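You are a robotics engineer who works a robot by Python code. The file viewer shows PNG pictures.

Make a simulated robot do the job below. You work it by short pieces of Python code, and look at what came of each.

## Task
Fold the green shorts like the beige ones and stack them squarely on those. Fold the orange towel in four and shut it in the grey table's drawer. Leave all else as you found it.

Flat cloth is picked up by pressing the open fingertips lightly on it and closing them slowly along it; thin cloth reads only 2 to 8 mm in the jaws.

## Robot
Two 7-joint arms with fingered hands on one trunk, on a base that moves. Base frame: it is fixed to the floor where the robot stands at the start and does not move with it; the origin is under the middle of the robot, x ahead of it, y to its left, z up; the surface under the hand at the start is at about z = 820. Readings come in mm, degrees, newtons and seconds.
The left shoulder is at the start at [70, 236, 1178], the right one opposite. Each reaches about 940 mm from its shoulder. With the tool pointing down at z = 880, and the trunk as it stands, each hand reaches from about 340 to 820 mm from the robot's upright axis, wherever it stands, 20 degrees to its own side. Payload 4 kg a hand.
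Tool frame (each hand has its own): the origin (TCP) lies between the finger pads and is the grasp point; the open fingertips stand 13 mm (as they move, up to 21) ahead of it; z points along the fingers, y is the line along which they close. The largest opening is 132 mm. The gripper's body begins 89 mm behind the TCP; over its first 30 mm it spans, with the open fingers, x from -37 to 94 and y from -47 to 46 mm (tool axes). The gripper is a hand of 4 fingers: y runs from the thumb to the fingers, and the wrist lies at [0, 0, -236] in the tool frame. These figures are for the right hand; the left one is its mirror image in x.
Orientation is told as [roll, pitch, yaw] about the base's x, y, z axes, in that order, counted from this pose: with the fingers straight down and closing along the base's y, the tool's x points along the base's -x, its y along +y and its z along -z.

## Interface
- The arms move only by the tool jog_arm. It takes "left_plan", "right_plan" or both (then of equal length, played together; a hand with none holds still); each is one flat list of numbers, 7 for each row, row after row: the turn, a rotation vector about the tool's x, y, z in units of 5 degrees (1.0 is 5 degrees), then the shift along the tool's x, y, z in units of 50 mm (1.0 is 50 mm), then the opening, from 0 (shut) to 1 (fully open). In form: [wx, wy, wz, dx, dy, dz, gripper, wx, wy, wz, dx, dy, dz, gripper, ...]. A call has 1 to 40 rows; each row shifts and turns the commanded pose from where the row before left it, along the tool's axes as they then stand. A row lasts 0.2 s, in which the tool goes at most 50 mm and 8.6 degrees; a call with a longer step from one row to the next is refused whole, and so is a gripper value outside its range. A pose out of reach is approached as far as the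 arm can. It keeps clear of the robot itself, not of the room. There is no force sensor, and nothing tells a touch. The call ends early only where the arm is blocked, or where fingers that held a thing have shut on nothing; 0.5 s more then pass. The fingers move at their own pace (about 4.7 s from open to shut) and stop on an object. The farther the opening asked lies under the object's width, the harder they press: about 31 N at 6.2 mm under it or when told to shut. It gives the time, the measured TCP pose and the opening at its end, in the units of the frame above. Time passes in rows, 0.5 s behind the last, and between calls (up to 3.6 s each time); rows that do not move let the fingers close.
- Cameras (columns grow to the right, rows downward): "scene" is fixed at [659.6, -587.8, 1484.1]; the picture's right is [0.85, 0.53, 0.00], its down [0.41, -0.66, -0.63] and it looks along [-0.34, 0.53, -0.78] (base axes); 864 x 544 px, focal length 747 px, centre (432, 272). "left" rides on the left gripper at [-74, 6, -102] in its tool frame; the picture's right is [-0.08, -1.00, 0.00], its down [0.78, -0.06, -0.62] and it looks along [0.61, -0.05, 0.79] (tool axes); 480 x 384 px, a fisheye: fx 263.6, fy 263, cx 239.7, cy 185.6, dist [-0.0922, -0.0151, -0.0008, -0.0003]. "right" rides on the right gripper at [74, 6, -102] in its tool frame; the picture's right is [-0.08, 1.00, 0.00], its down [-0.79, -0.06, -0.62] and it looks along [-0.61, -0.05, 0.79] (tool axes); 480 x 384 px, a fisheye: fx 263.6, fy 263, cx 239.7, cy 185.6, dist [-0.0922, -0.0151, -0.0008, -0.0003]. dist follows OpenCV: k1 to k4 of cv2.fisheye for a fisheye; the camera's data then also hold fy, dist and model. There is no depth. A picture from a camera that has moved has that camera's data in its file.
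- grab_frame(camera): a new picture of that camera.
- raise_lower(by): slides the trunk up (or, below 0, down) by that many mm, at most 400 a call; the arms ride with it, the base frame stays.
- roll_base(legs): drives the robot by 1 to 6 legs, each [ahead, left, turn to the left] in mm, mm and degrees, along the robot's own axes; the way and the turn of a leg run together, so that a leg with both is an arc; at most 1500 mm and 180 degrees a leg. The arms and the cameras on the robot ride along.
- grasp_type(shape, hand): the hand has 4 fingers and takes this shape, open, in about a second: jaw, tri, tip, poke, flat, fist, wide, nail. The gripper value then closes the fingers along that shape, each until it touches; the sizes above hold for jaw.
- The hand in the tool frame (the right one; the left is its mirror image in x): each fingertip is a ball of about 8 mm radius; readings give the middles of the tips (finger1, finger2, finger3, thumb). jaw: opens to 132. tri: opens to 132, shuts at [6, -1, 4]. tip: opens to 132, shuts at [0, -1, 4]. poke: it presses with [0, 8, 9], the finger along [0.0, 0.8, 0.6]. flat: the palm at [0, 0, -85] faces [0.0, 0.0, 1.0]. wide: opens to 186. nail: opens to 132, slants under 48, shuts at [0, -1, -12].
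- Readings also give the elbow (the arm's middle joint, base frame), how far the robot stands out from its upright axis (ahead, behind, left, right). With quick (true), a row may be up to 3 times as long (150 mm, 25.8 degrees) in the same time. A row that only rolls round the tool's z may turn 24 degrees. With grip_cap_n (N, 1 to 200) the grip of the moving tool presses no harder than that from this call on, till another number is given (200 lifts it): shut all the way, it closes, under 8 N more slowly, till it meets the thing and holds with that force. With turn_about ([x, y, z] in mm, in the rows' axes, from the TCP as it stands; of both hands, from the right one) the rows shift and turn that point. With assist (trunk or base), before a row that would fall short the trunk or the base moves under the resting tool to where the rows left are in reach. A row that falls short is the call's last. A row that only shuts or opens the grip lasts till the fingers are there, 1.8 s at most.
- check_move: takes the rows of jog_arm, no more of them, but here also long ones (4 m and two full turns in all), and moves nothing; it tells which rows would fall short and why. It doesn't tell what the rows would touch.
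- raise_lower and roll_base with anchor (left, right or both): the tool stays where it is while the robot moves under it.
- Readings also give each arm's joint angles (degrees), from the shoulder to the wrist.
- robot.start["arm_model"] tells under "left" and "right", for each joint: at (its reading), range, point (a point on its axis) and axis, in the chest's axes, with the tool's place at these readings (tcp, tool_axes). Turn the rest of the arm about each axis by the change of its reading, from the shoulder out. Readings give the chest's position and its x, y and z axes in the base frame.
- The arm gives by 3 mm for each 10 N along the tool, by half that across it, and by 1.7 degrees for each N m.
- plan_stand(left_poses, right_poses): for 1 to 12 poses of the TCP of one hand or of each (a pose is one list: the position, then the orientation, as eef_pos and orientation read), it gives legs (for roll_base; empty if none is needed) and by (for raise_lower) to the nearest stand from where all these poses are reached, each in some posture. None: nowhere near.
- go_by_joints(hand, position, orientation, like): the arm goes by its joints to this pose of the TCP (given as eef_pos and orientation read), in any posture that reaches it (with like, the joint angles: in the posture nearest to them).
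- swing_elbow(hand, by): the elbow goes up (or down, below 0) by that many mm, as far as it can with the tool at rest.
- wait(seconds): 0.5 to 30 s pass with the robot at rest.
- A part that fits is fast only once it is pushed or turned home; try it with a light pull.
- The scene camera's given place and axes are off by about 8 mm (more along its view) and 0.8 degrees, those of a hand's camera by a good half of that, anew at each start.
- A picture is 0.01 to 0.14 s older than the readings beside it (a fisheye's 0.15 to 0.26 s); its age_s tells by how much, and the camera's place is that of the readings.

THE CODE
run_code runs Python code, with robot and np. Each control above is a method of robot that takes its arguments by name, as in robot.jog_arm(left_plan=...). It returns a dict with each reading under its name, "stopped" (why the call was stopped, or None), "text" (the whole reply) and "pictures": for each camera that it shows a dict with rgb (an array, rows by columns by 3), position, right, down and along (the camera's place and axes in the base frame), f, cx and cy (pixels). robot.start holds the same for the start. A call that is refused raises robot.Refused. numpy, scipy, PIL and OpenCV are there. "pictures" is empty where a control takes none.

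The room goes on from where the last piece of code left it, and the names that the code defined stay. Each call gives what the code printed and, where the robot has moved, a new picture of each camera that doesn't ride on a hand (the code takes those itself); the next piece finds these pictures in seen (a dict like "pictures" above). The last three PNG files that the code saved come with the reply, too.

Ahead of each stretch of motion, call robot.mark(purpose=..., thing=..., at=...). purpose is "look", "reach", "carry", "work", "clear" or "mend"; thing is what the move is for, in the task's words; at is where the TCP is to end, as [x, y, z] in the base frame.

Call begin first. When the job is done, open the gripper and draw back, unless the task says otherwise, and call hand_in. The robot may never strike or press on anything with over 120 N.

Request:
begin()

```text
The code runs in /workdir/runs/start0.
t: 0.0
left_eef_pos: [487.5, 31.8, 999.0]
left_orientation: [0.2, -0.2, 0.5]
left_grip_width: 131.8
left_shape: jaw
left_fingertips: [[-23.0, 74.0, 4.7], [-0.4, 73.9, 4.9], [23.3, 74.3, 4.6], [0.5, -76.2, 3.9]]
left_joint angles: [122.5, 14.9, -107.6, 102.1, -75.0, 28.4, -93.3]
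left_elbow: [365.0, 296.0, 1354.9]
right_eef_pos: [414.9, -451.0, 960.6]
right_orientation: [-0.1, -0.5, -0.2]
right_grip_width: 132.0
right_shape: jaw
right_fingertips: [[22.8, 74.3, 5.4], [-0.2, 74.0, 4.4], [-22.7, 75.0, 5.3], [0.3, -74.5, 4.7]]
right_joint angles: [-11.9, 124.2, 4.5, 118.1, -64.4, 24.2, 39.1]
right_elbow: [141.1, -520.9, 1365.1]
trunk travel left (down, up): [-658.0, 282.0]
robot x, y, heading: [1.2, 2.2, -0.0]
stands out: [580.0, 290.0, 360.0, 610.0]
chest position: [3.6, -1.7, 1178.3]
chest axes: [[1.0, 0.0, -0.0031], [0.0, 1.0, 0.0015], [0.0031, -0.0015, 1.0]]
at 0 s; pictures: scene
```

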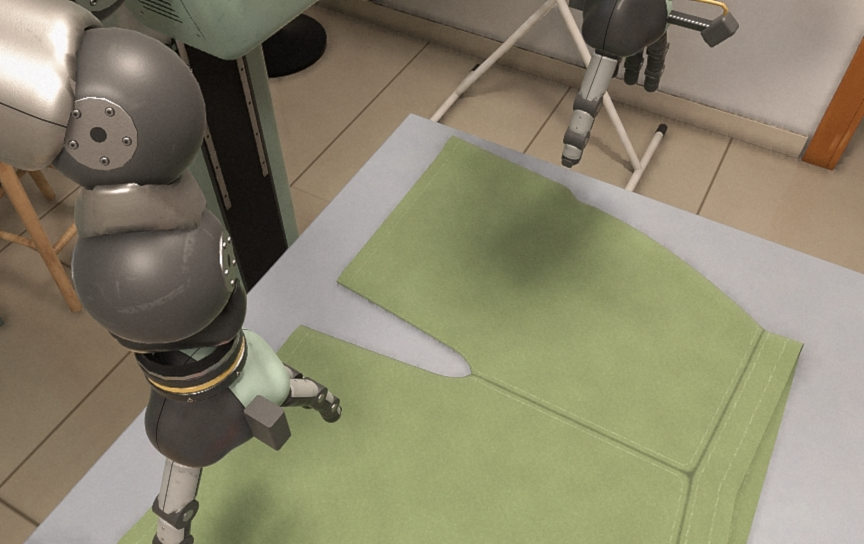

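```python
from PIL import Image
import os
print(os.getcwd())
print({k:(v if k not in ('pictures',) else list(v.keys())) for k,v in robot.start.items()})
for c in ['left','right']:
    r=robot.grab_frame(camera=c)
    print(r.keys())
    p=r['pictures'][c]
    print({k:v for k,v in p.items() if k!='rgb'})
    Image.fromarray(p['rgb']).resize((960,768),Image.LANCZOS).save(f'{c}.png')
```

```text
/workdir/runs/start0
{'stopped': None, 'text': 't: 0.0\nleft_eef_pos: [487.5, 31.8, 999.0]\nleft_orientation: [0.2, -0.2, 0.5]\nleft_grip_width: 131.8\nleft_shape: jaw\nleft_fingertips: [[-23.0, 74.0, 4.7], [-0.4, 73.9, 4.9], [23.3, 74.3, 4.6], [0.5, -76.2, 3.9]]\nleft_joint angles: [122.5, 14.9, -107.6, 102.1, -75.0, 28.4, -93.3]\nleft_elbow: [365.0, 296.0, 1354.9]\nright_eef_pos: [414.9, -451.0, 960.6]\nright_orientation: [-0.1, -0.5, -0.2]\nright_grip_width: 132.0\nright_shape: jaw\nright_fingertips: [[22.8, 74.3, 5.4], [-0.2, 74.0, 4.4], [-22.7, 75.0, 5.3], [0.3, -74.5, 4.7]]\nright_joint angles: [-11.9, 124.2, 4.5, 118.1, -64.4, 24.2, 39.1]\nright_elbow: [141.1, -520.9, 1365.1]\ntrunk travel left (down, up): [-658.0, 282.0]\nrobot x, y, heading: [1.2, 2.2, -0.0]\nstands out: [580.0, 290.0, 360.0, 610.0]\nchest position: [3.6, -1.7, 1178.3]\nchest axes: [[1.0, 0.0, -0.0031], [0.0, 1.0, 0.0015], [0.0031, -0.0015, 1.0]]', 't': 0.0, 'left_eef_pos': [487.5, 31.8, 999.0], 'left_orientation': [0.2, -0.2, 0.5], 'left_grip_width': 131.8, 'left_shape': 'jaw', 'left_fingertips': [[-23.0, 74.0, 4.7], [-0.4, 73.9, 4.9], [23.3, 74.3, 4.6], [0.5, -76.2, 3.9]], 'left_joint angles': [122.5, 14.9, -107.6, 102.1, -75.0, 28.4, -93.3], 'left_elbow': [365.0, 296.0, 1354.9], 'right_eef_pos': [414.9, -451.0, 960.6], 'right_orientation': [-0.1, -0.5, -0.2], 'right_grip_width': 132.0, 'right_shape': 'jaw',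 'right_fingertips': [[22.8, 74.3, 5.4], [-0.2, 74.0, 4.4], [-22.7, 75.0, 5.3], [0.3, -74.5, 4.7]], 'right_joint angles': [-11.9, 124.2, 4.5, 118.1, -64.4, 24.2, 39.1], 'right_elbow': [141.1, -520.9, 1365.1], 'trunk travel left (down, up)': [-658.0, 282.0], 'robot x, y, heading': [1.2, 2.2, -0.0], 'stands out': [580.0, 290.0, 360.0, 610.0], 'chest position': [3.6, -1.7, 1178.3], 'chest axes': [[1.0, 0.0, -0.0031], [0.0, 1.0, 0.0015], [0.0031, -0.0015, 1.0]], 'pictures': ['scene', 'right', 'left'], 'arm_model': {'left': {'at': [122.47, 14.89, -107.56, 102.08, -74.95, 28.42, -93.34], 'range': [[-66.0, 170.0], [-23.0, 147.0], [-147.0, 147.0], [2.0, 144.0], [-84.0, 84.0], [-115.0, 115.0], [-172.0, 172.0]], 'point': [[66.4, 164.0, 0.2], [66.4, 237.2, 0.1], [151.2, 264.1, 54.4], [360.6, 297.9, 177.3], [441.4, 32.1, 128.9], [479.3, 34.7, 60.3], [479.9, 34.7, 5.3]], 'axis': [[0.0, -1.0, 0.0015], [-0.5394, 0.0012, 0.8421], [-0.8138, -0.2578, -0.5209], [0.449, 0.2903, -0.8451], [-0.873, -0.0592, -0.4841], [-0.0674, 0.9977, -0.0004], [-0.0094, -0.0003, 1.0]], 'slides': [False, False, False, False, False, False, False], 'tcp': [481.6, 34.7, -176.1], 'tool_axes': [[-0.9999, -0.0092, -0.0094], [-0.0092, 1.0, 0.0002], [0.0094, 0.0003, -1.0]]}, 'right': {'at': [-11.91, 124.24, 4.46, 118.1, -64.44, 24.21, 39.07], 'range': [[-66.0, 170.0], [-23.0, 147.0], [-147.0, 147.0], [2.0, 144.0], [-84.0, 84.0], [-115.0, 115.0], [-172.0, 172.0]], 'point': [[66.4, -160.5, 0.7], [66.4, -233.8, 0.8], [78.3, -319.8, 58.4], [137.2, -519.3, 188.2], [384.3, -421.8, 94.0], [405.6, -447.1, 22.9], [406.4, -447.3, -32.1]], 'axis': [[0.0, -1.0, 0.0015], [-0.9791, 0.0003, 0.2033], [0.1144, -0.8259, 0.5521], [0.0914, 0.5621, 0.822], [0.5668, -0.7081, 0.4212], [0.7781, 0.6281, 0.0088], [0.0146, -0.004, -0.9999]], 'slides':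 [False, False, False, False, False, False, False], 'tcp': [409.0, -448.0, -213.5], 'tool_axes': [[-0.9999, 0.0028, -0.0146], [0.0029, 1.0, -0.004], [0.0146, -0.004, -0.9999]]}}}
dict_keys(['stopped', 'text', 'taken', 'pictures'])
{'position': array([ 562. ,   38.1, 1101.1]), 'right': array([ 0.0852, -0.9963, -0.0023]), 'down': array([-0.7863, -0.0688,  0.6139]), 'along': array([-0.6118, -0.0505, -0.7893]), 'f': 263.6, 'cx': 239.7, 'cy': 185.6, 'fy': 263.0, 'dist': array([-0.0922, -0.0151, -0.0008, -0.0003]), 'model': 'fisheye', 'age_s': 0.237}
dict_keys(['stopped', 'text', 'taken', 'pictures'])
{'position': array([ 340.2, -444.9, 1060.6]), 'right': array([ 8.170e-02,  9.967e-01, -7.000e-04]), 'down': array([ 0.7794, -0.0634,  0.6233]), 'along': array([ 0.6213, -0.0514, -0.782 ]), 'f': 263.6, 'cx': 239.7, 'cy': 185.6, 'fy': 263.0, 'dist': array([-0.0922, -0.0151, -0.0008, -0.0003]), 'model': 'fisheye', 'age_s': 0.186}
at 0 s; pictures: left.png, right.png
```

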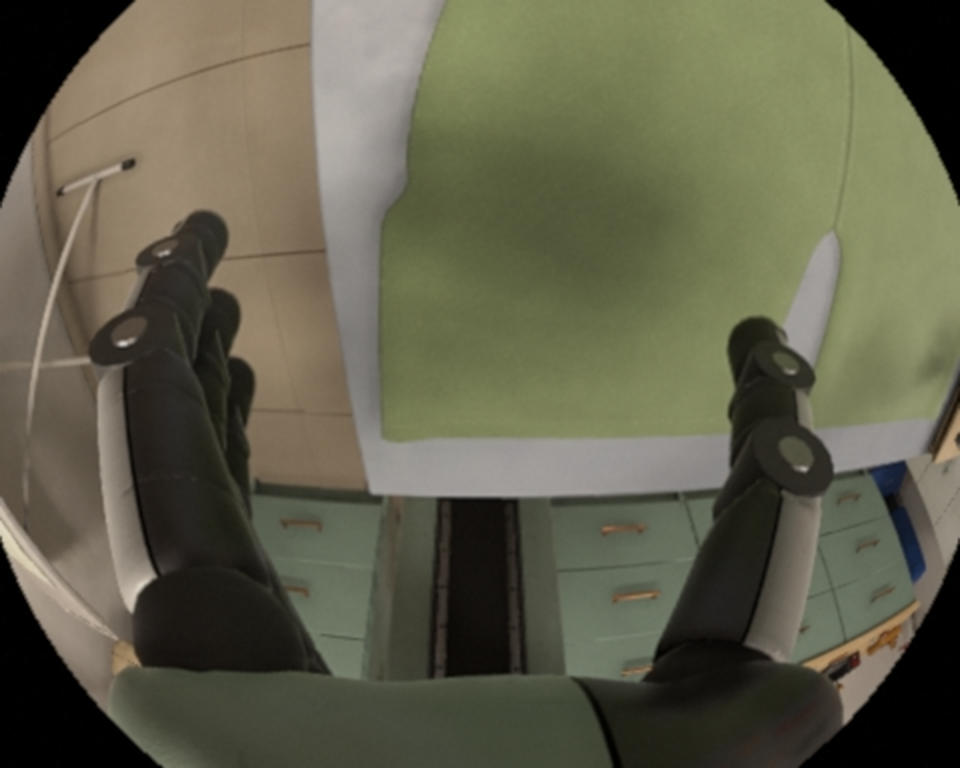

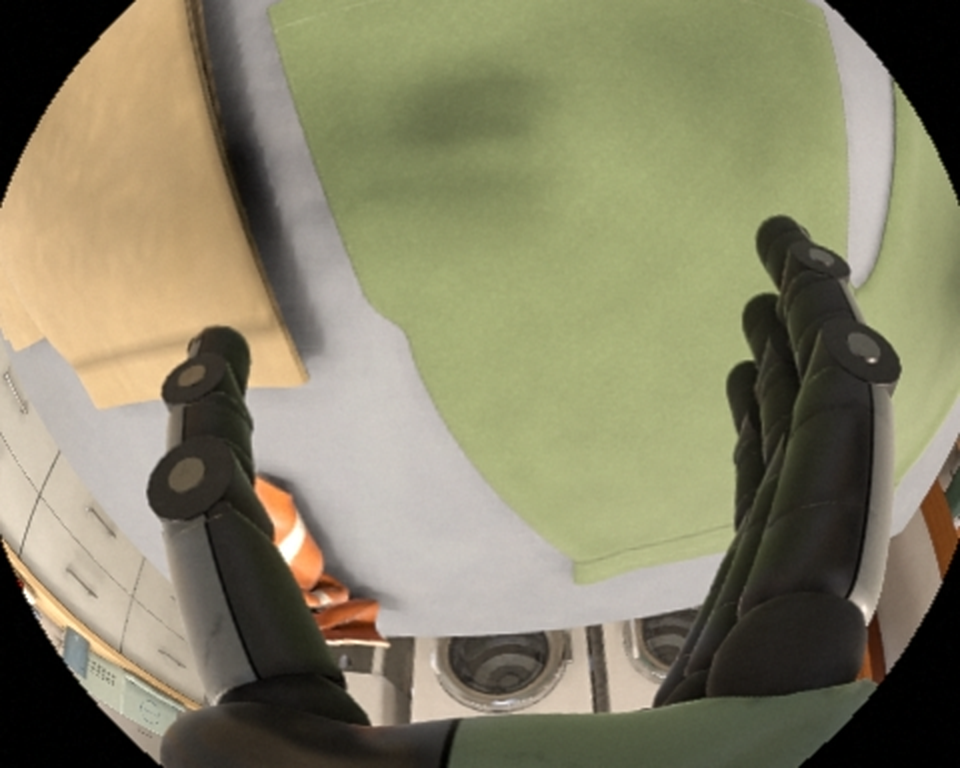

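```python
import cv2, numpy as np
from PIL import Image, ImageDraw
from scipy.spatial.transform import Rotation as Rot
def proj(p,P):
    P=np.asarray(P,float); d=P-np.asarray(p['position'])
    x=d@np.asarray(p['right']); y=d@np.asarray(p['down']); z=d@np.asarray(p['along'])
    if p.get('model')=='fisheye':
        r=np.hypot(x,y); th=np.arctan2(r,z); k=p['dist']
        td=th*(1+k[0]*th**2+k[1]*th**4+k[2]*th**6+k[3]*th**8)
        s=td/np.maximum(r,1e-9)
        u=p['cx']+p['f']*x*s; v=p['cy']+p['fy']*y*s
        ok=th<1.35
    else:
        zz=np.where(z>1,z,1)
        u=p['cx']+p['f']*x/zz; v=p['cy']+p['f']*y/zz; ok=z>1
    return u,v,ok
def ray(p,u,v):
    if p.get('model')=='fisheye':
        a=(u-p['cx'])/p['f']; b=(v-p['cy'])/p['fy']; td=np.hypot(a,b); k=p['dist']
        ths=np.linspace(0,1.45,3000); tds=ths*(1+k[0]*ths**2+k[1]*ths**4+k[2]*ths**6+k[3]*ths**8)
        th=np.interp(td,tds,ths)
        s=np.sin(th)/max(td,1e-9); c=np.array([a*s,b*s,np.cos(th)])
    else:
        c=np.array([(u-p['cx'])/p['f'],(v-p['cy'])/p['f'],1.])
    d=c[0]*np.asarray(p['right'])+c[1]*np.asarray(p['down'])+c[2]*np.asarray(p['along'])
    return d/np.linalg.norm(d)
def hit(p,u,v,z=820):
    d=ray(p,u,v); o=np.asarray(p['position'],float); return o+d*(z-o[2])/d[2]
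def ortho(p,xr=(200,1200),yr=(-1200,300),z=820,s=0.7,grid=100,name=None):
    # up=+x, left=+y
    H=int((xr[1]-xr[0])*s); W=int((yr[1]-yr[0])*s)
    X=xr[1]-(np.arange(H)+.5)/s; Y=yr[1]-(np.arange(W)+.5)/s
    XX,YY=np.meshgrid(X,Y,indexing='ij')
    u,v,ok=proj(p,np.stack([XX,YY,np.full_like(XX,z)],-1))
    im=cv2.remap(p['rgb'],u.astype('f4'),v.astype('f4'),cv2.INTER_CUBIC)
    im[~ok]=0
    I=Image.fromarray(im)
    if grid:
        D=ImageDraw.Draw(I,'RGBA')
        for x in range(int(np.ceil(xr[0]/grid)*grid),xr[1]+1,grid):
            r=(xr[1]-x)*s; D.line([(0,r),(W,r)],fill=(0,0,255,60)); D.text((2,r-11),str(x),fill=(255,0,0,255))
        for y in range(int(np.ceil(yr[0]/grid)*grid),yr[1]+1,grid):
            c=(yr[1]-y)*s; D.line([(c,0),(c,H)],fill=(0,0,255,60)); D.text((c+2,2),str(y),fill=(255,0,0,255))
    if name: I.save(name)
    return I
def grab(c): return robot.grab_frame(camera=c)['pictures'][c]
def show(p,name,k=2,rot=False):
    I=Image.fromarray(p['rgb']); I=I.resize((int(I.width*k),int(I.height*k)),Image.LANCZOS)
    if rot: I=I.rotate(180)
    I.save(name)
S0=grab('scene');L0=grab('left');R0=grab('right')
ortho(S0,name='a.png');ortho(L0,name='b.png');ortho(R0,name='c.png')
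```

```text
at 0 s; pictures: a.png, b.png, c.png
```

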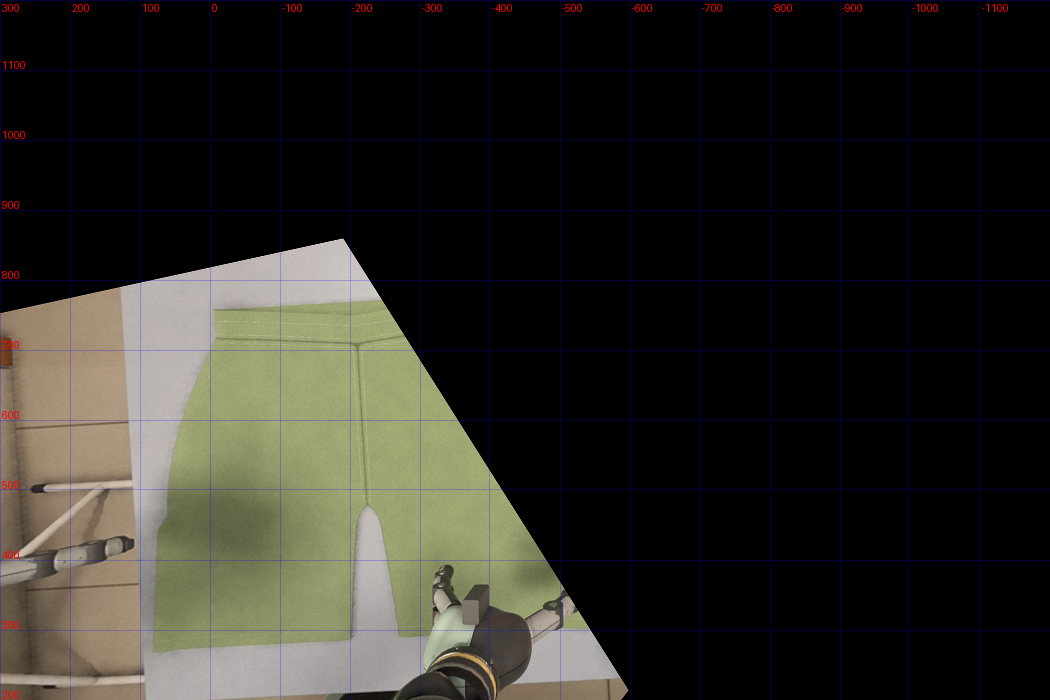

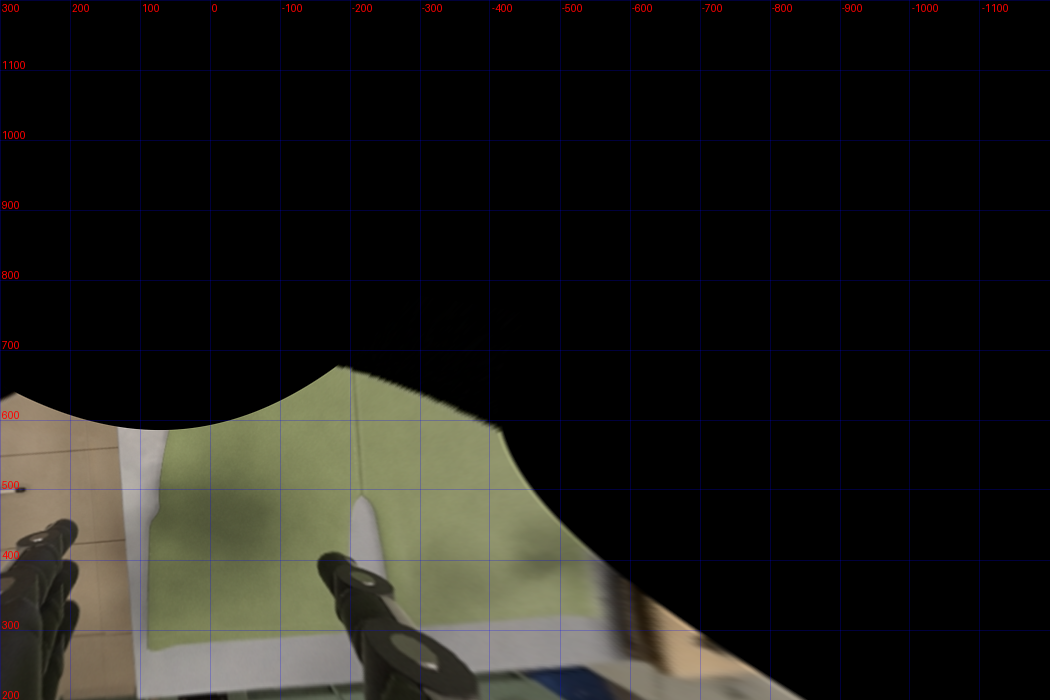

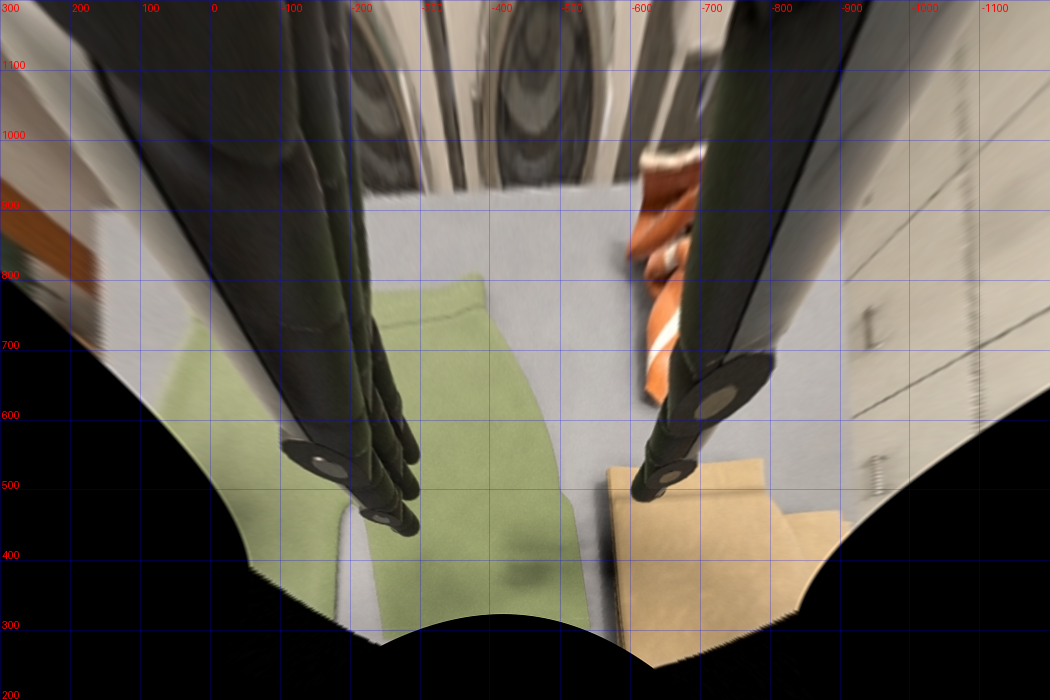

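```python
from scipy.spatial.transform import Slerp
R00=np.diag([-1.,1,-1])
def RR(o): return Rot.from_euler('xyz',o,degrees=True).as_matrix()@R00
def OO(R): return Rot.from_matrix(R@R00.T).as_euler('xyz',degrees=True)
ST={'r':robot.start}
CMD={}
def sync(h,r=None):
    r=r or ST['r']; g=CMD[h][2] if h in CMD else 1.0
    CMD[h]=[np.array(r[h+'_eef_pos'],float),RR(r[h+'_orientation']),g]
sync('left');sync('right')
def rep(r):
    ST['r']=r
    print('t',r['t'],'stopped:',r['stopped'])
    for h in ['left','right']:
        print(' ',h,r[h+'_eef_pos'],r[h+'_orientation'],'w',r[h+'_grip_width'],'elb',r[h+'_elbow'],'q',r[h+'_joint angles'],'| cmd err',np.round(np.array(r[h+'_eef_pos'])-CMD[h][0],1))
    print('  base',r['robot x, y, heading'],'chest',r['chest position'])
def rows_from(h,poses):
    p,R,g=CMD[h]; out=[]
    for (p2,R2,g2) in poses:
        w=Rot.from_matrix(R.T@R2).as_rotvec(degrees=True)/5
        d=R.T@(np.asarray(p2)-p)/50
        out+=list(w)+list(d)+[float(np.clip(g2,0,1))]
        p,R=np.asarray(p2,float),R2
    return [float(x) for x in out]
def seg(a,b,n,ease=True):
    # a,b=(p,R,g)
    t=np.arange(1,n+1)/n
    if ease and n>2: t=0.5*t+0.5*(0.5-0.5*np.cos(np.pi*t))
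    rv=Rot.from_matrix(a[1].T@b[1]).as_rotvec()
    return [(np.asarray(a[0])+(np.asarray(b[0],float)-a[0])*s,a[1]@Rot.from_rotvec(rv*s).as_matrix(),b[2]) for s in t]
def nrows(a,b,v=36,w=6.2):
    return int(max(1,np.ceil(np.linalg.norm(np.asarray(b[0])-a[0])/v),np.ceil(np.degrees(Rot.from_matrix(a[1].T@b[1]).magnitude())/w)))
def P(p,o,g): return (np.array(p,float),RR(o) if np.ndim(o)==1 else np.array(o),g)
def path(h,wps,v=36,w=6.2,start=None):
    a=start or tuple(CMD[h]); out=[]
    for b in wps:
        out+=seg(a,b,nrows(a,b,v,w)); a=b
    return out
def play(left=None,right=None,check=False,quiet=False,**kw):
    pl={'left':left,'right':right}; pl={h:list(v) for h,v in pl.items() if v}
    n=max(len(v) for v in pl.values())
    for h in pl: pl[h]+= [pl[h][-1]]*(n-len(pl[h]))
    if check:
        r=robot.check_move(**{h+'_plan':rows_from(h,v[:40] if n<=40 else [v[i] for i in np.linspace(0,n-1,40).round().astype(int)]) for h,v in pl.items()})
        print(r['text']); return r
    for i in range(0,n,40):
        r=robot.jog_arm(**{h+'_plan':rows_from(h,v[i:i+40]) for h,v in pl.items()},**kw)
        for h,v in pl.items(): CMD[h]=list(v[i:i+40][-1])
        if r['stopped']:
            rep(r); print(r['text'])
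            for h in pl: sync(h,r)
            return r
    if not quiet: rep(r)
    ST['r']=r
    return r
pp=path('right',[P([370,-690,1170],[0,10,0],1)])
print(len(pp)); play(right=pp,check=True)
```

```text
9
right hand would fall short: row 8, 9 (row 8: joint 2, 5 at its end (1 is at the shoulder); short by 11.0 mm and 1.0 degrees; another posture of the arm reaches the last pose; with assist the robot looks for a place from which the rows are in reach)
right fingertips at the last pose, as now bent (base frame): [[345.0, -615.0, 1170.0], [368.0, -615.0, 1166.0], [391.0, -615.0, 1162.0], [368.0, -764.0, 1167.0]]
at 0 s; pictures: scene
```

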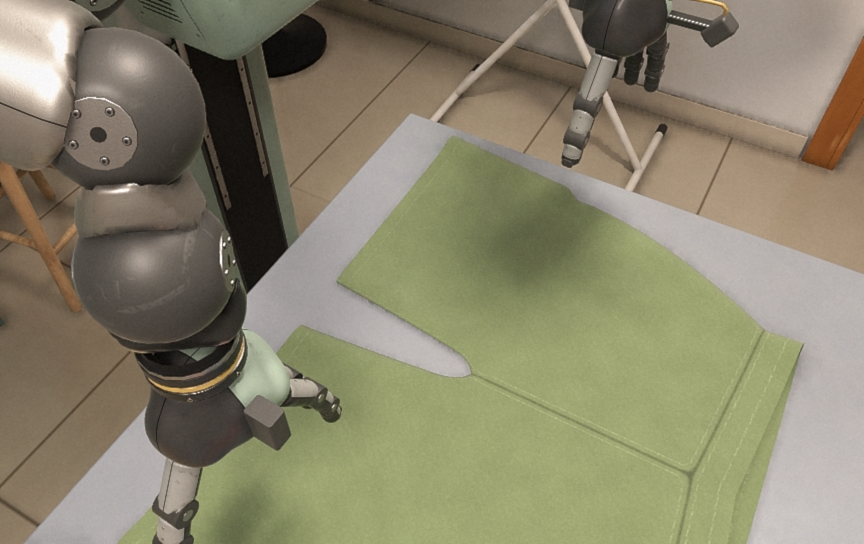

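```python
AM=robot.start['arm_model']
def fk(h,q,full=False):
    m=AM[h]; T=np.eye(4); pts=[];axs=[]
    for i in range(7):
        a=np.array(m['axis'][i],float); a/=np.linalg.norm(a); pt=np.array(m['point'][i],float)
        pts.append(T[:3,:3]@pt+T[:3,3]); axs.append(T[:3,:3]@a)
        Ri=Rot.from_rotvec(a*np.radians(q[i]-m['at'][i])).as_matrix()
        Ti=np.eye(4); Ti[:3,:3]=Ri; Ti[:3,3]=pt-Ri@pt
        T=T@Ti
    p=T[:3,:3]@np.array(m['tcp'])+T[:3,3]
    R=T[:3,:3]@np.array(m['tool_axes']).T
    U,_,Vt=np.linalg.svd(R); R=U@Vt
    return (p,R,np.array(pts),np.array(axs)) if full else (p,R)
def ik(h,p,R,q0,it=60,margin=3):
    m=AM[h]; lo=np.array(m['range'])[:,0]+margin; hi=np.array(m['range'])[:,1]-margin
    q=np.clip(np.array(q0,float),lo,hi)
    for k in range(it):
        pp,Rr,pts,axs=fk(h,q,True)
        e=np.r_[p-pp,300*Rot.from_matrix(R@Rr.T).as_rotvec()]
        if np.linalg.norm(e)<0.5: break
        J=np.vstack([np.cross(axs,pp-pts).T,300*axs.T])
        act=np.ones(7,bool)
        for _ in range(4):
            Ja=J*act
            dq=Ja.T@np.linalg.solve(Ja@Ja.T+400*np.eye(6),e)
            bad=act&(((q<=lo+1e-6)&(dq<0))|((q>=hi-1e-6)&(dq>0)))
            if not bad.any(): break
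            act&=~bad
        dq=np.degrees(dq); dq*=min(1,15/max(1e-9,np.abs(dq).max()))
        q=np.clip(q+dq,lo,hi)
    return q,np.linalg.norm(e)
for h in ['left','right']:
    p,R=fk(h,robot.start[h+'_joint angles']); print(p+robot.start['chest position'],OO(R))
for tgt in [([400,-640,1100],[0,0,0]),([380,-620,1120],[0,-10,-10]),([400,-600,1150],[-10,-10,0]),([380,-640,1080],[0,0,-15])]:
    play(right=path('right',[P(*tgt,1)]),check=True)
```

```text
[ 485.31596355   33.57054175 1002.19414646] [ 0.09228538 -0.57034061  0.60291311]
[ 412.9988259  -449.35601328  964.8967421 ] [-0.16871052 -0.91446749 -0.16182098]
every row is in reach
right fingertips at the last pose, as now bent (base frame): [[376.0, -565.0, 1096.0], [399.0, -565.0, 1096.0], [422.0, -565.0, 1096.0], [399.0, -714.0, 1097.0]]
every row is in reach
right fingertips at the last pose, as now bent (base frame): [[370.0, -542.0, 1112.0], [392.0, -546.0, 1116.0], [415.0, -550.0, 1120.0], [366.0, -693.0, 1117.0]]
every row is in reach
right fingertips at the last pose, as now bent (base frame): [[379.0, -527.0, 1130.0], [402.0, -527.0, 1134.0], [425.0, -527.0, 1138.0], [397.0, -674.0, 1160.0]]
every row is in reach
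right fingertips at the last pose, as now bent (base frame): [[376.0, -562.0, 1076.0], [398.0, -568.0, 1076.0], [420.0, -573.0, 1076.0], [360.0, -711.0, 1077.0]]
at 0 s; pictures: scene
```

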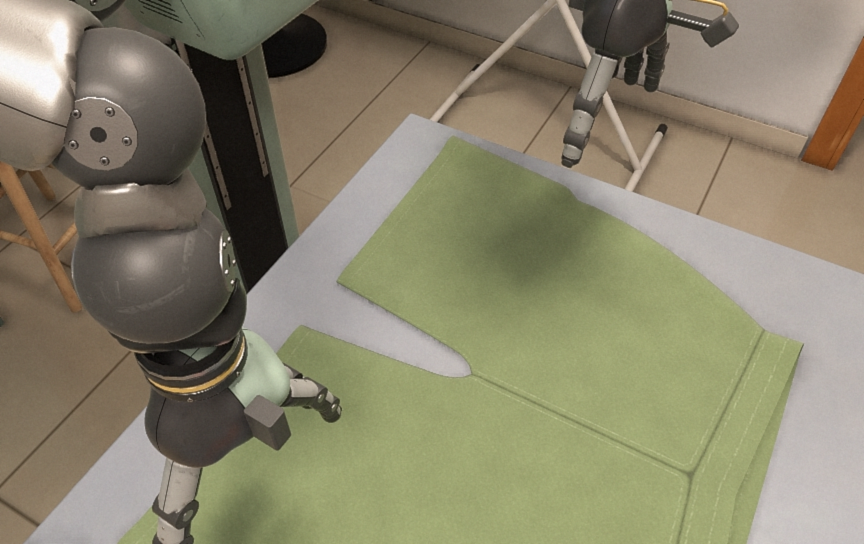

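```python
tgt=P([290,-690,1090],[0,6,0],1)
pp=path('right',[tgt]); r=play(right=pp,check=True)
if 'every row' in r['text']:
    robot.mark(purpose='look',thing='beige shorts and orange towel',at=[290,-690,1090])
    play(right=pp)
    R1=grab('right'); show(R1,'a.png',2,True); ortho(R1,xr=(100,1100),yr=(-1200,0),s=0.9,name='b.png')
```

```text
every row is in reach
right fingertips at the last pose, as now bent (base frame): [[266.0, -615.0, 1088.0], [288.0, -615.0, 1086.0], [311.0, -615.0, 1084.0], [289.0, -764.0, 1087.0]]
t 2.9 stopped: None
  left [487.3, 31.7, 998.9] [0.2, -0.1, 0.5] w 131.8 elb [365.0, 296.0, 1354.9] q [122.4, 14.9, -107.6, 102.0, -75.0, 28.5, -93.4] | cmd err [-0.2 -0.1 -0.1]
  right [289.1, -689.3, 1090.9] [0.1, 6.0, -0.2] w 132.0 elb [97.8, -479.0, 1426.2] q [-0.2, 138.3, -31.7, 83.4, -73.8, 50.2, -15.5] | cmd err [-0.9  0.7  0.9]
  base [1.2, 2.2, -0.0] chest [3.2, -2.3, 1178.1]
at 3 s; pictures: scene, a.png, b.png
```

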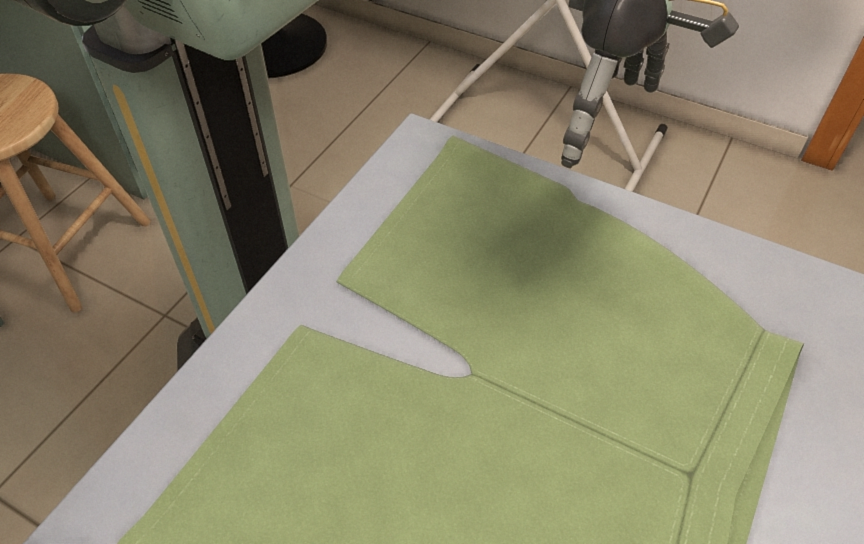

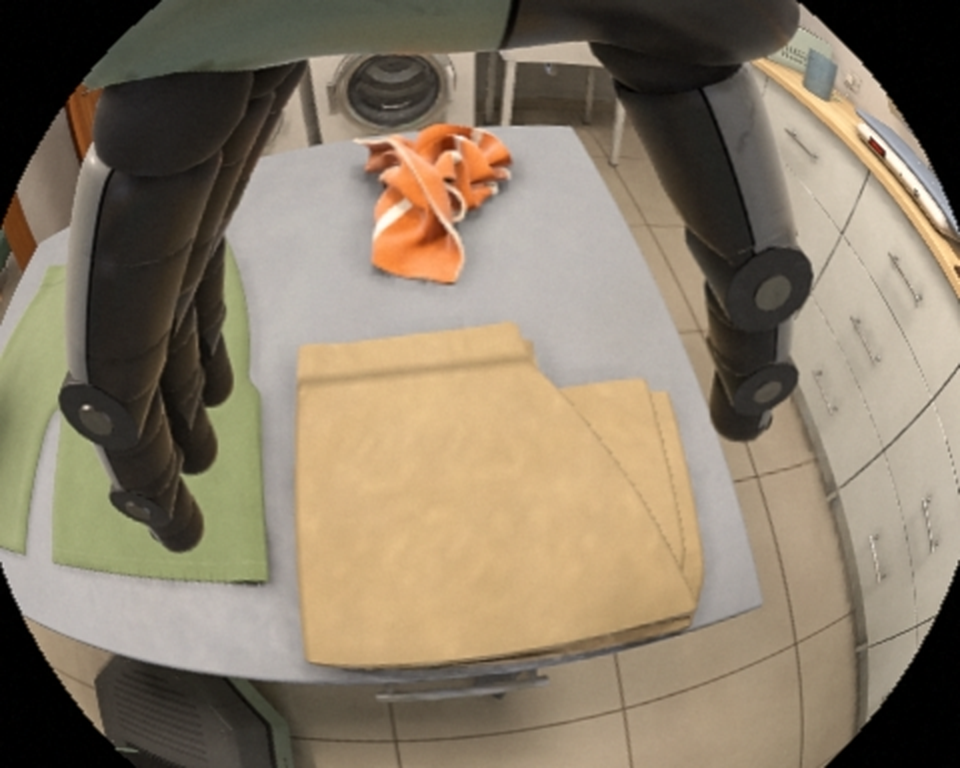

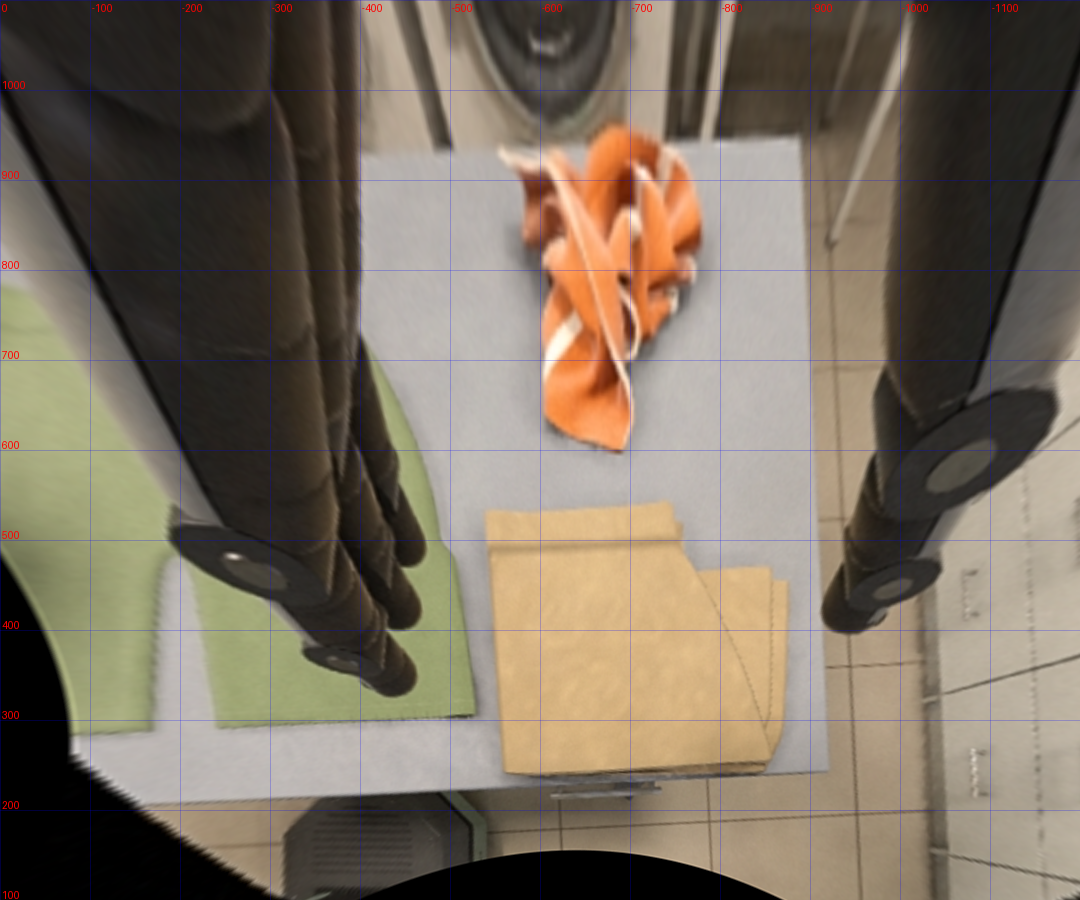

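```python
ortho(R1,xr=(180,600),yr=(-950,-480),s=2,grid=50,name='a.png')
ortho(R0,xr=(180,600),yr=(-950,-480),s=2,grid=50,name='b.png')
S1=seen['scene']
ortho(S1,xr=(180,860),yr=(-600,150),s=1.3,grid=50,name='c.png')
print(R1['position'],R0['position'])
```

```text
[ 226.1 -683.7 1198.7] [ 340.2 -444.9 1060.6]
at 3 s; pictures: a.png, b.png, c.png
```

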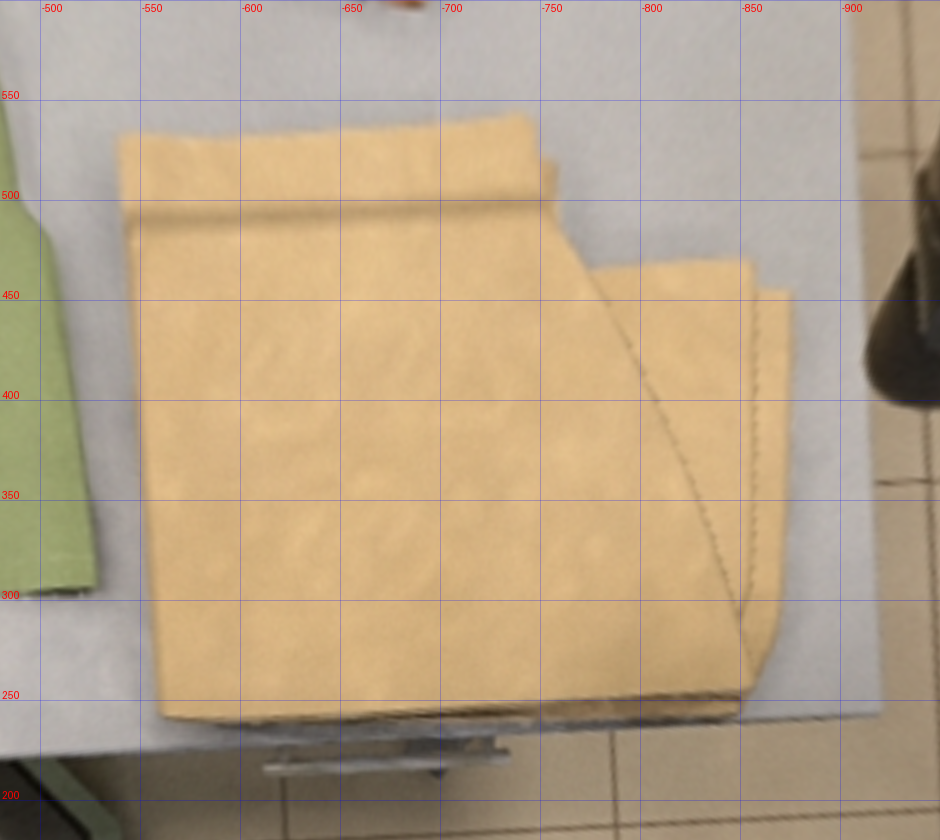

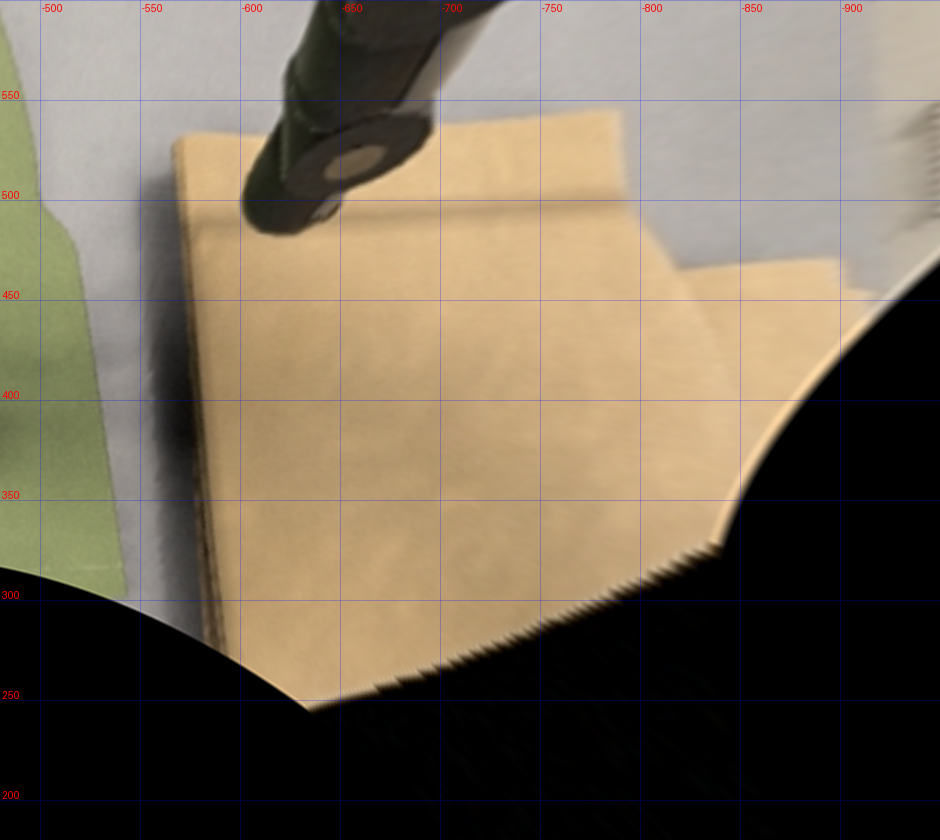

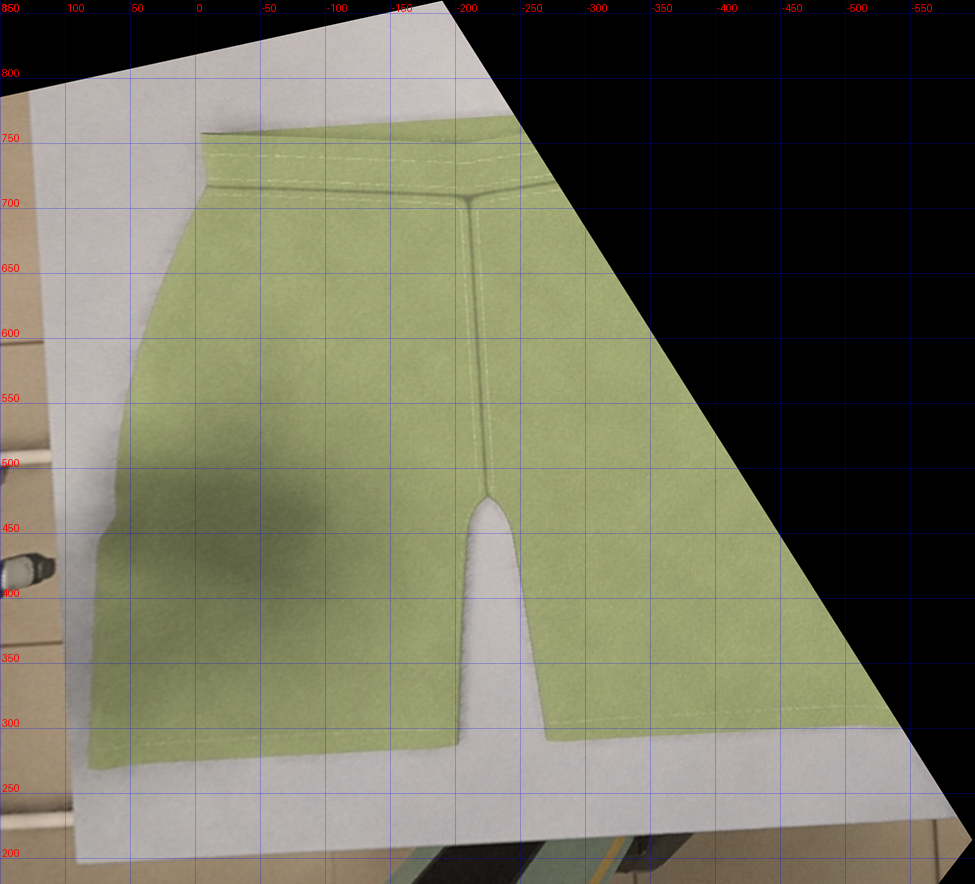

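```python
def crop(p,box,name,k=6,rot=False,gain=1,gamma=1):
    a=p['rgb'].astype(float)/255
    a=np.clip((a*gain)**gamma,0,1)
    I=Image.fromarray((a*255).astype('u1')).crop(box); I=I.resize((int(I.width*k),int(I.height*k)),Image.BICUBIC)
    if rot: I=I.rotate(180)
    I.save(name); return I
def avg(c,n=8):
    ps=[grab(c) for _ in range(n)]; p=dict(ps[0]); p['rgb']=np.mean([q['rgb'] for q in ps],0).round().astype('u1'); return p
R1a=avg('right')
print(np.abs(R1a['rgb'].astype(int)-R1['rgb']).mean())
crop(R1a,(110,25,345,135),'a.png',5,True)
crop(R1a,(110,130,260,240),'b.png',7,True)
crop(R0,(20,0,180,220),'c.png',4.5,True,gamma=0.7)
```

```text
4.019952618634259
at 3 s; pictures: a.png, b.png, c.png
```

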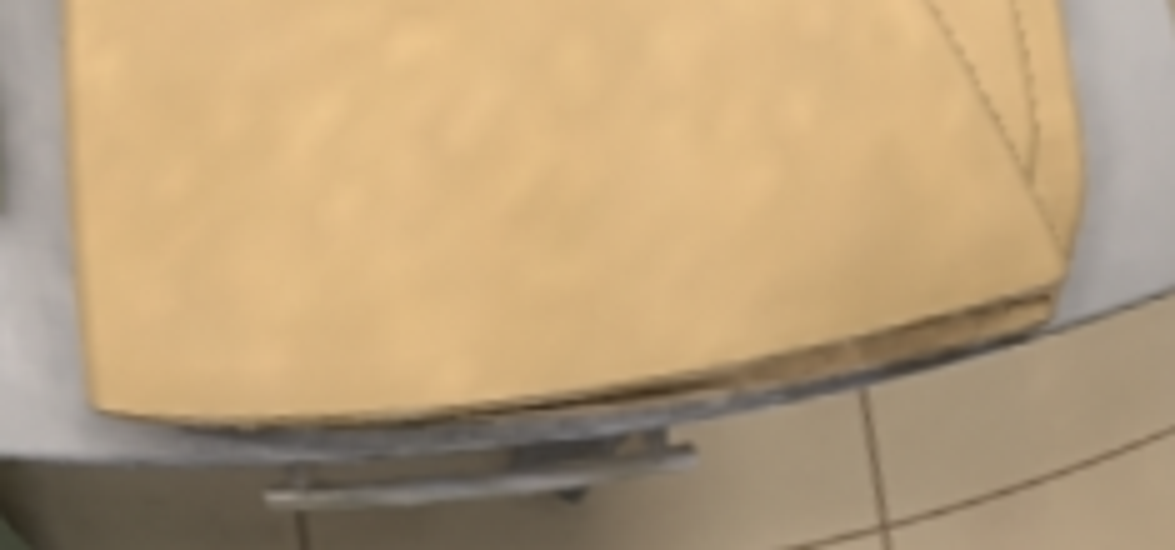

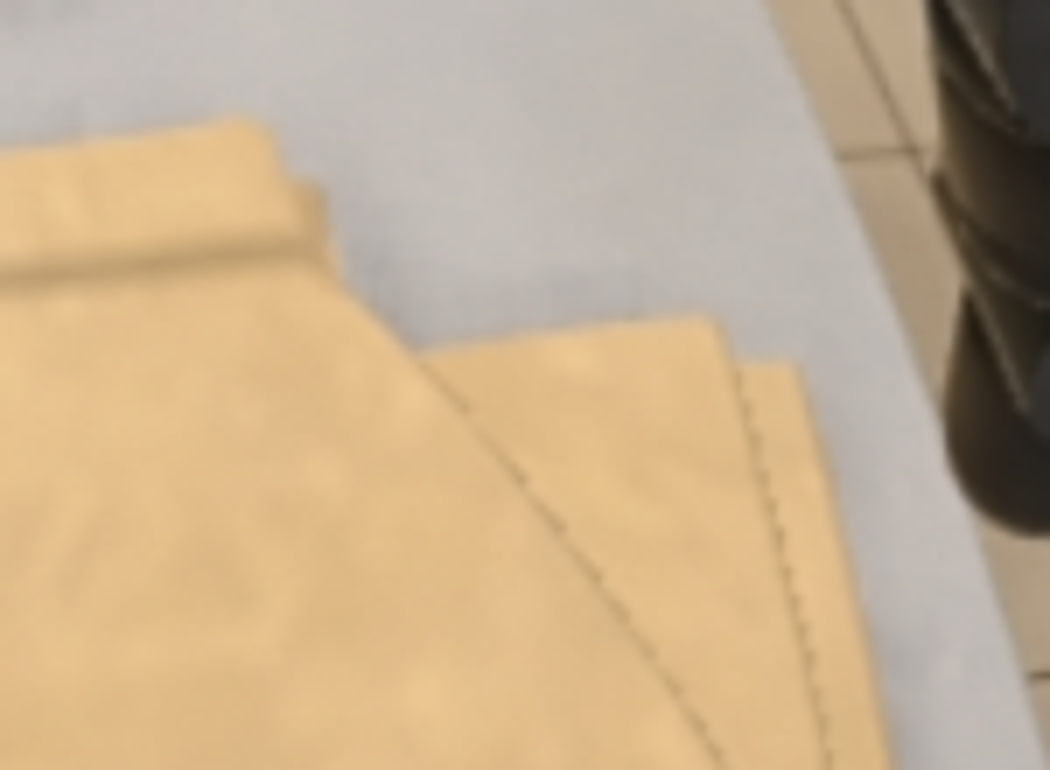

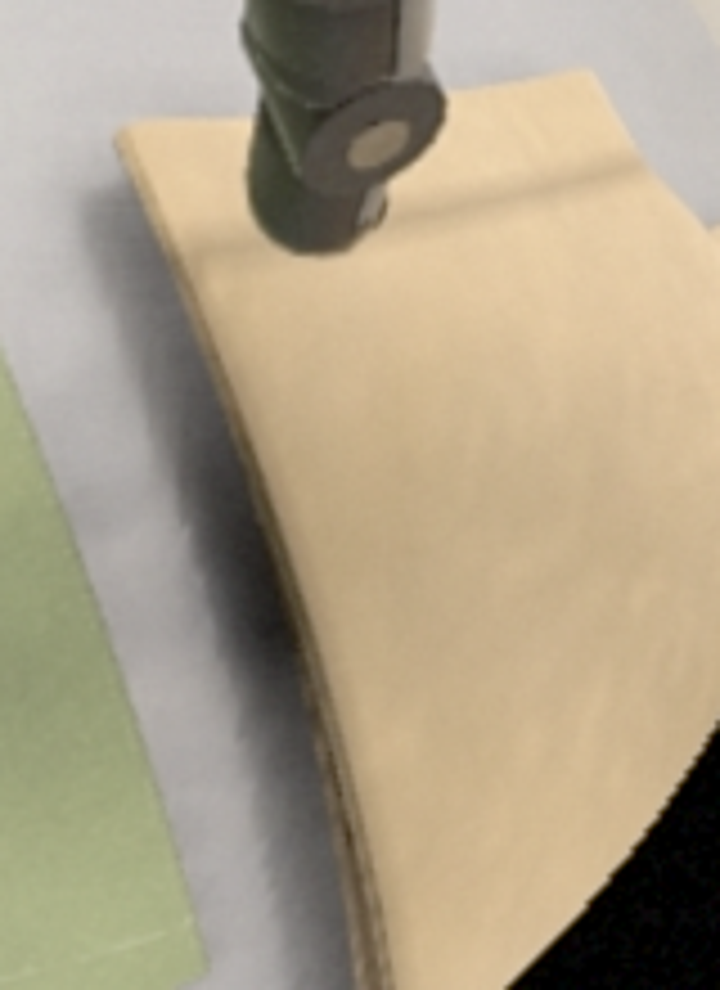

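```python
for nm,uv in [('stool foot',(78,311)),('stool foot2',(146,224)),('rack foot',(663,130)),('rack2',(478,68)),('wall',(600,105)),('cabinet',(140,195)),('lamp',(300,50))]:
    print(nm,hit(S1,*uv,0).round())
def unrot(u,v): return (479-u/2,383-v/2)
for nm,uv in [('cab base',(830,495)),('cab base',(858,650)),('cab base',(770,340)),('leg',(615,165))]:
    print(nm,hit(R1,*unrot(*uv),0).round())
for nm,uv in [('base',(290,740)),('base',(250,685)),('base',(100,680))]:
    print(nm,hit(R1,*unrot(*uv),200).round())
for nm,uv in [('green cab',(258/2,485/2)),('green cab',(690/2,490/2))]:
    print(nm,hit(L0,*uv,0).round())
for tgt in [([165,-760,880],[0,-15,0]),([165,-780,880],[0,-15,10]),([165,-760,880],[0,-10,-10])]:
    play(right=path('right',[P(*tgt,1)]),check=True)
```

```text
stool foot [-651. -139.    0.]
stool foot2 [-724.  158.    0.]
rack foot [ 312. 1269.    0.]
rack2 [-315. 1238.    0.]
wall [ 102. 1276.    0.]
cabinet [-819.  228.    0.]
lamp [-872. 1005.    0.]
cab base [  535. -1788.     0.]
cab base [   -8. -1807.     0.]
cab base [ 1120. -1765.     0.]
leg [ 2129. -1453.     0.]
base [  81. -308.  200.]
base [ 199. -228.  200.]
base [ 94. 256. 200.]
green cab [-882.  722.    0.]
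green cab [-769. -838.    0.]
every row is in reach
right fingertips at the last pose, as now bent (base frame): [[143.0, -685.0, 870.0], [165.0, -685.0, 876.0], [188.0, -685.0, 882.0], [165.0, -834.0, 877.0]]
every row is in reach
right fingertips at the last pose, as now bent (base frame): [[131.0, -710.0, 870.0], [153.0, -706.0, 876.0], [174.0, -702.0, 882.0], [178.0, -853.0, 877.0]]
every row is in reach
right fingertips at the last pose, as now bent (base frame): [[156.0, -682.0, 872.0], [178.0, -686.0, 876.0], [200.0, -690.0, 880.0], [152.0, -833.0, 877.0]]
at 3 s; pictures: scene
```

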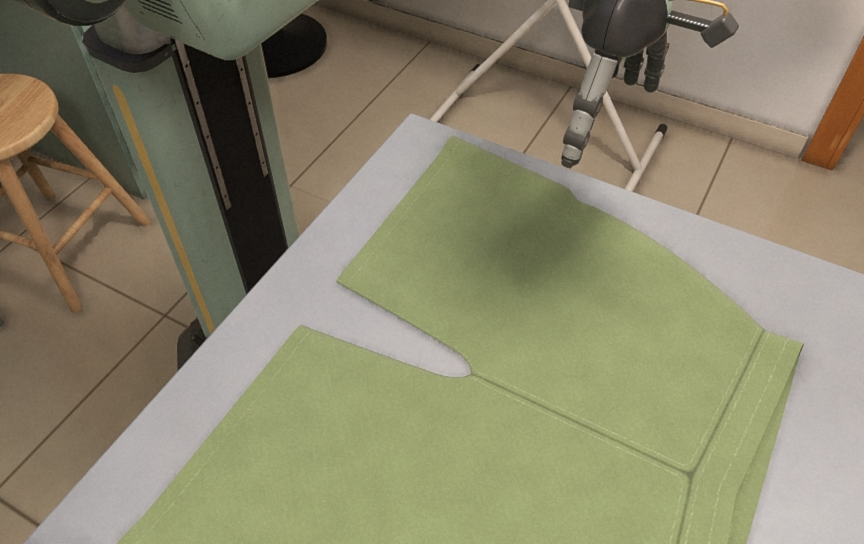

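```python
robot.mark(purpose='look',thing='folds of the beige shorts and the drawer',at=[170,-785,880])
play(right=path('right',[P([170,-785,880],[0,-10,8],1)]))
R2=avg('right'); show(R2,'a.png',2.4,True)
```

```text
t 5.1 stopped: None
  left [487.5, 32.1, 998.7] [0.2, -0.1, 0.5] w 131.8 elb [365.1, 296.0, 1354.0] q [122.4, 15.0, -107.7, 101.9, -75.0, 28.5, -93.6] | cmd err [ 0.   0.3 -0.3]
  right [169.0, -783.5, 880.9] [0.1, -9.9, 8.2] w 132.0 elb [-19.0, -546.0, 1309.9] q [36.1, 122.3, -80.1, 82.6, -43.7, 35.5, -29.8] | cmd err [-1.   1.5  0.9]
  base [1.2, 2.2, -0.0] chest [2.4, -2.6, 1178.1]
at 5 s; pictures: scene, a.png
```

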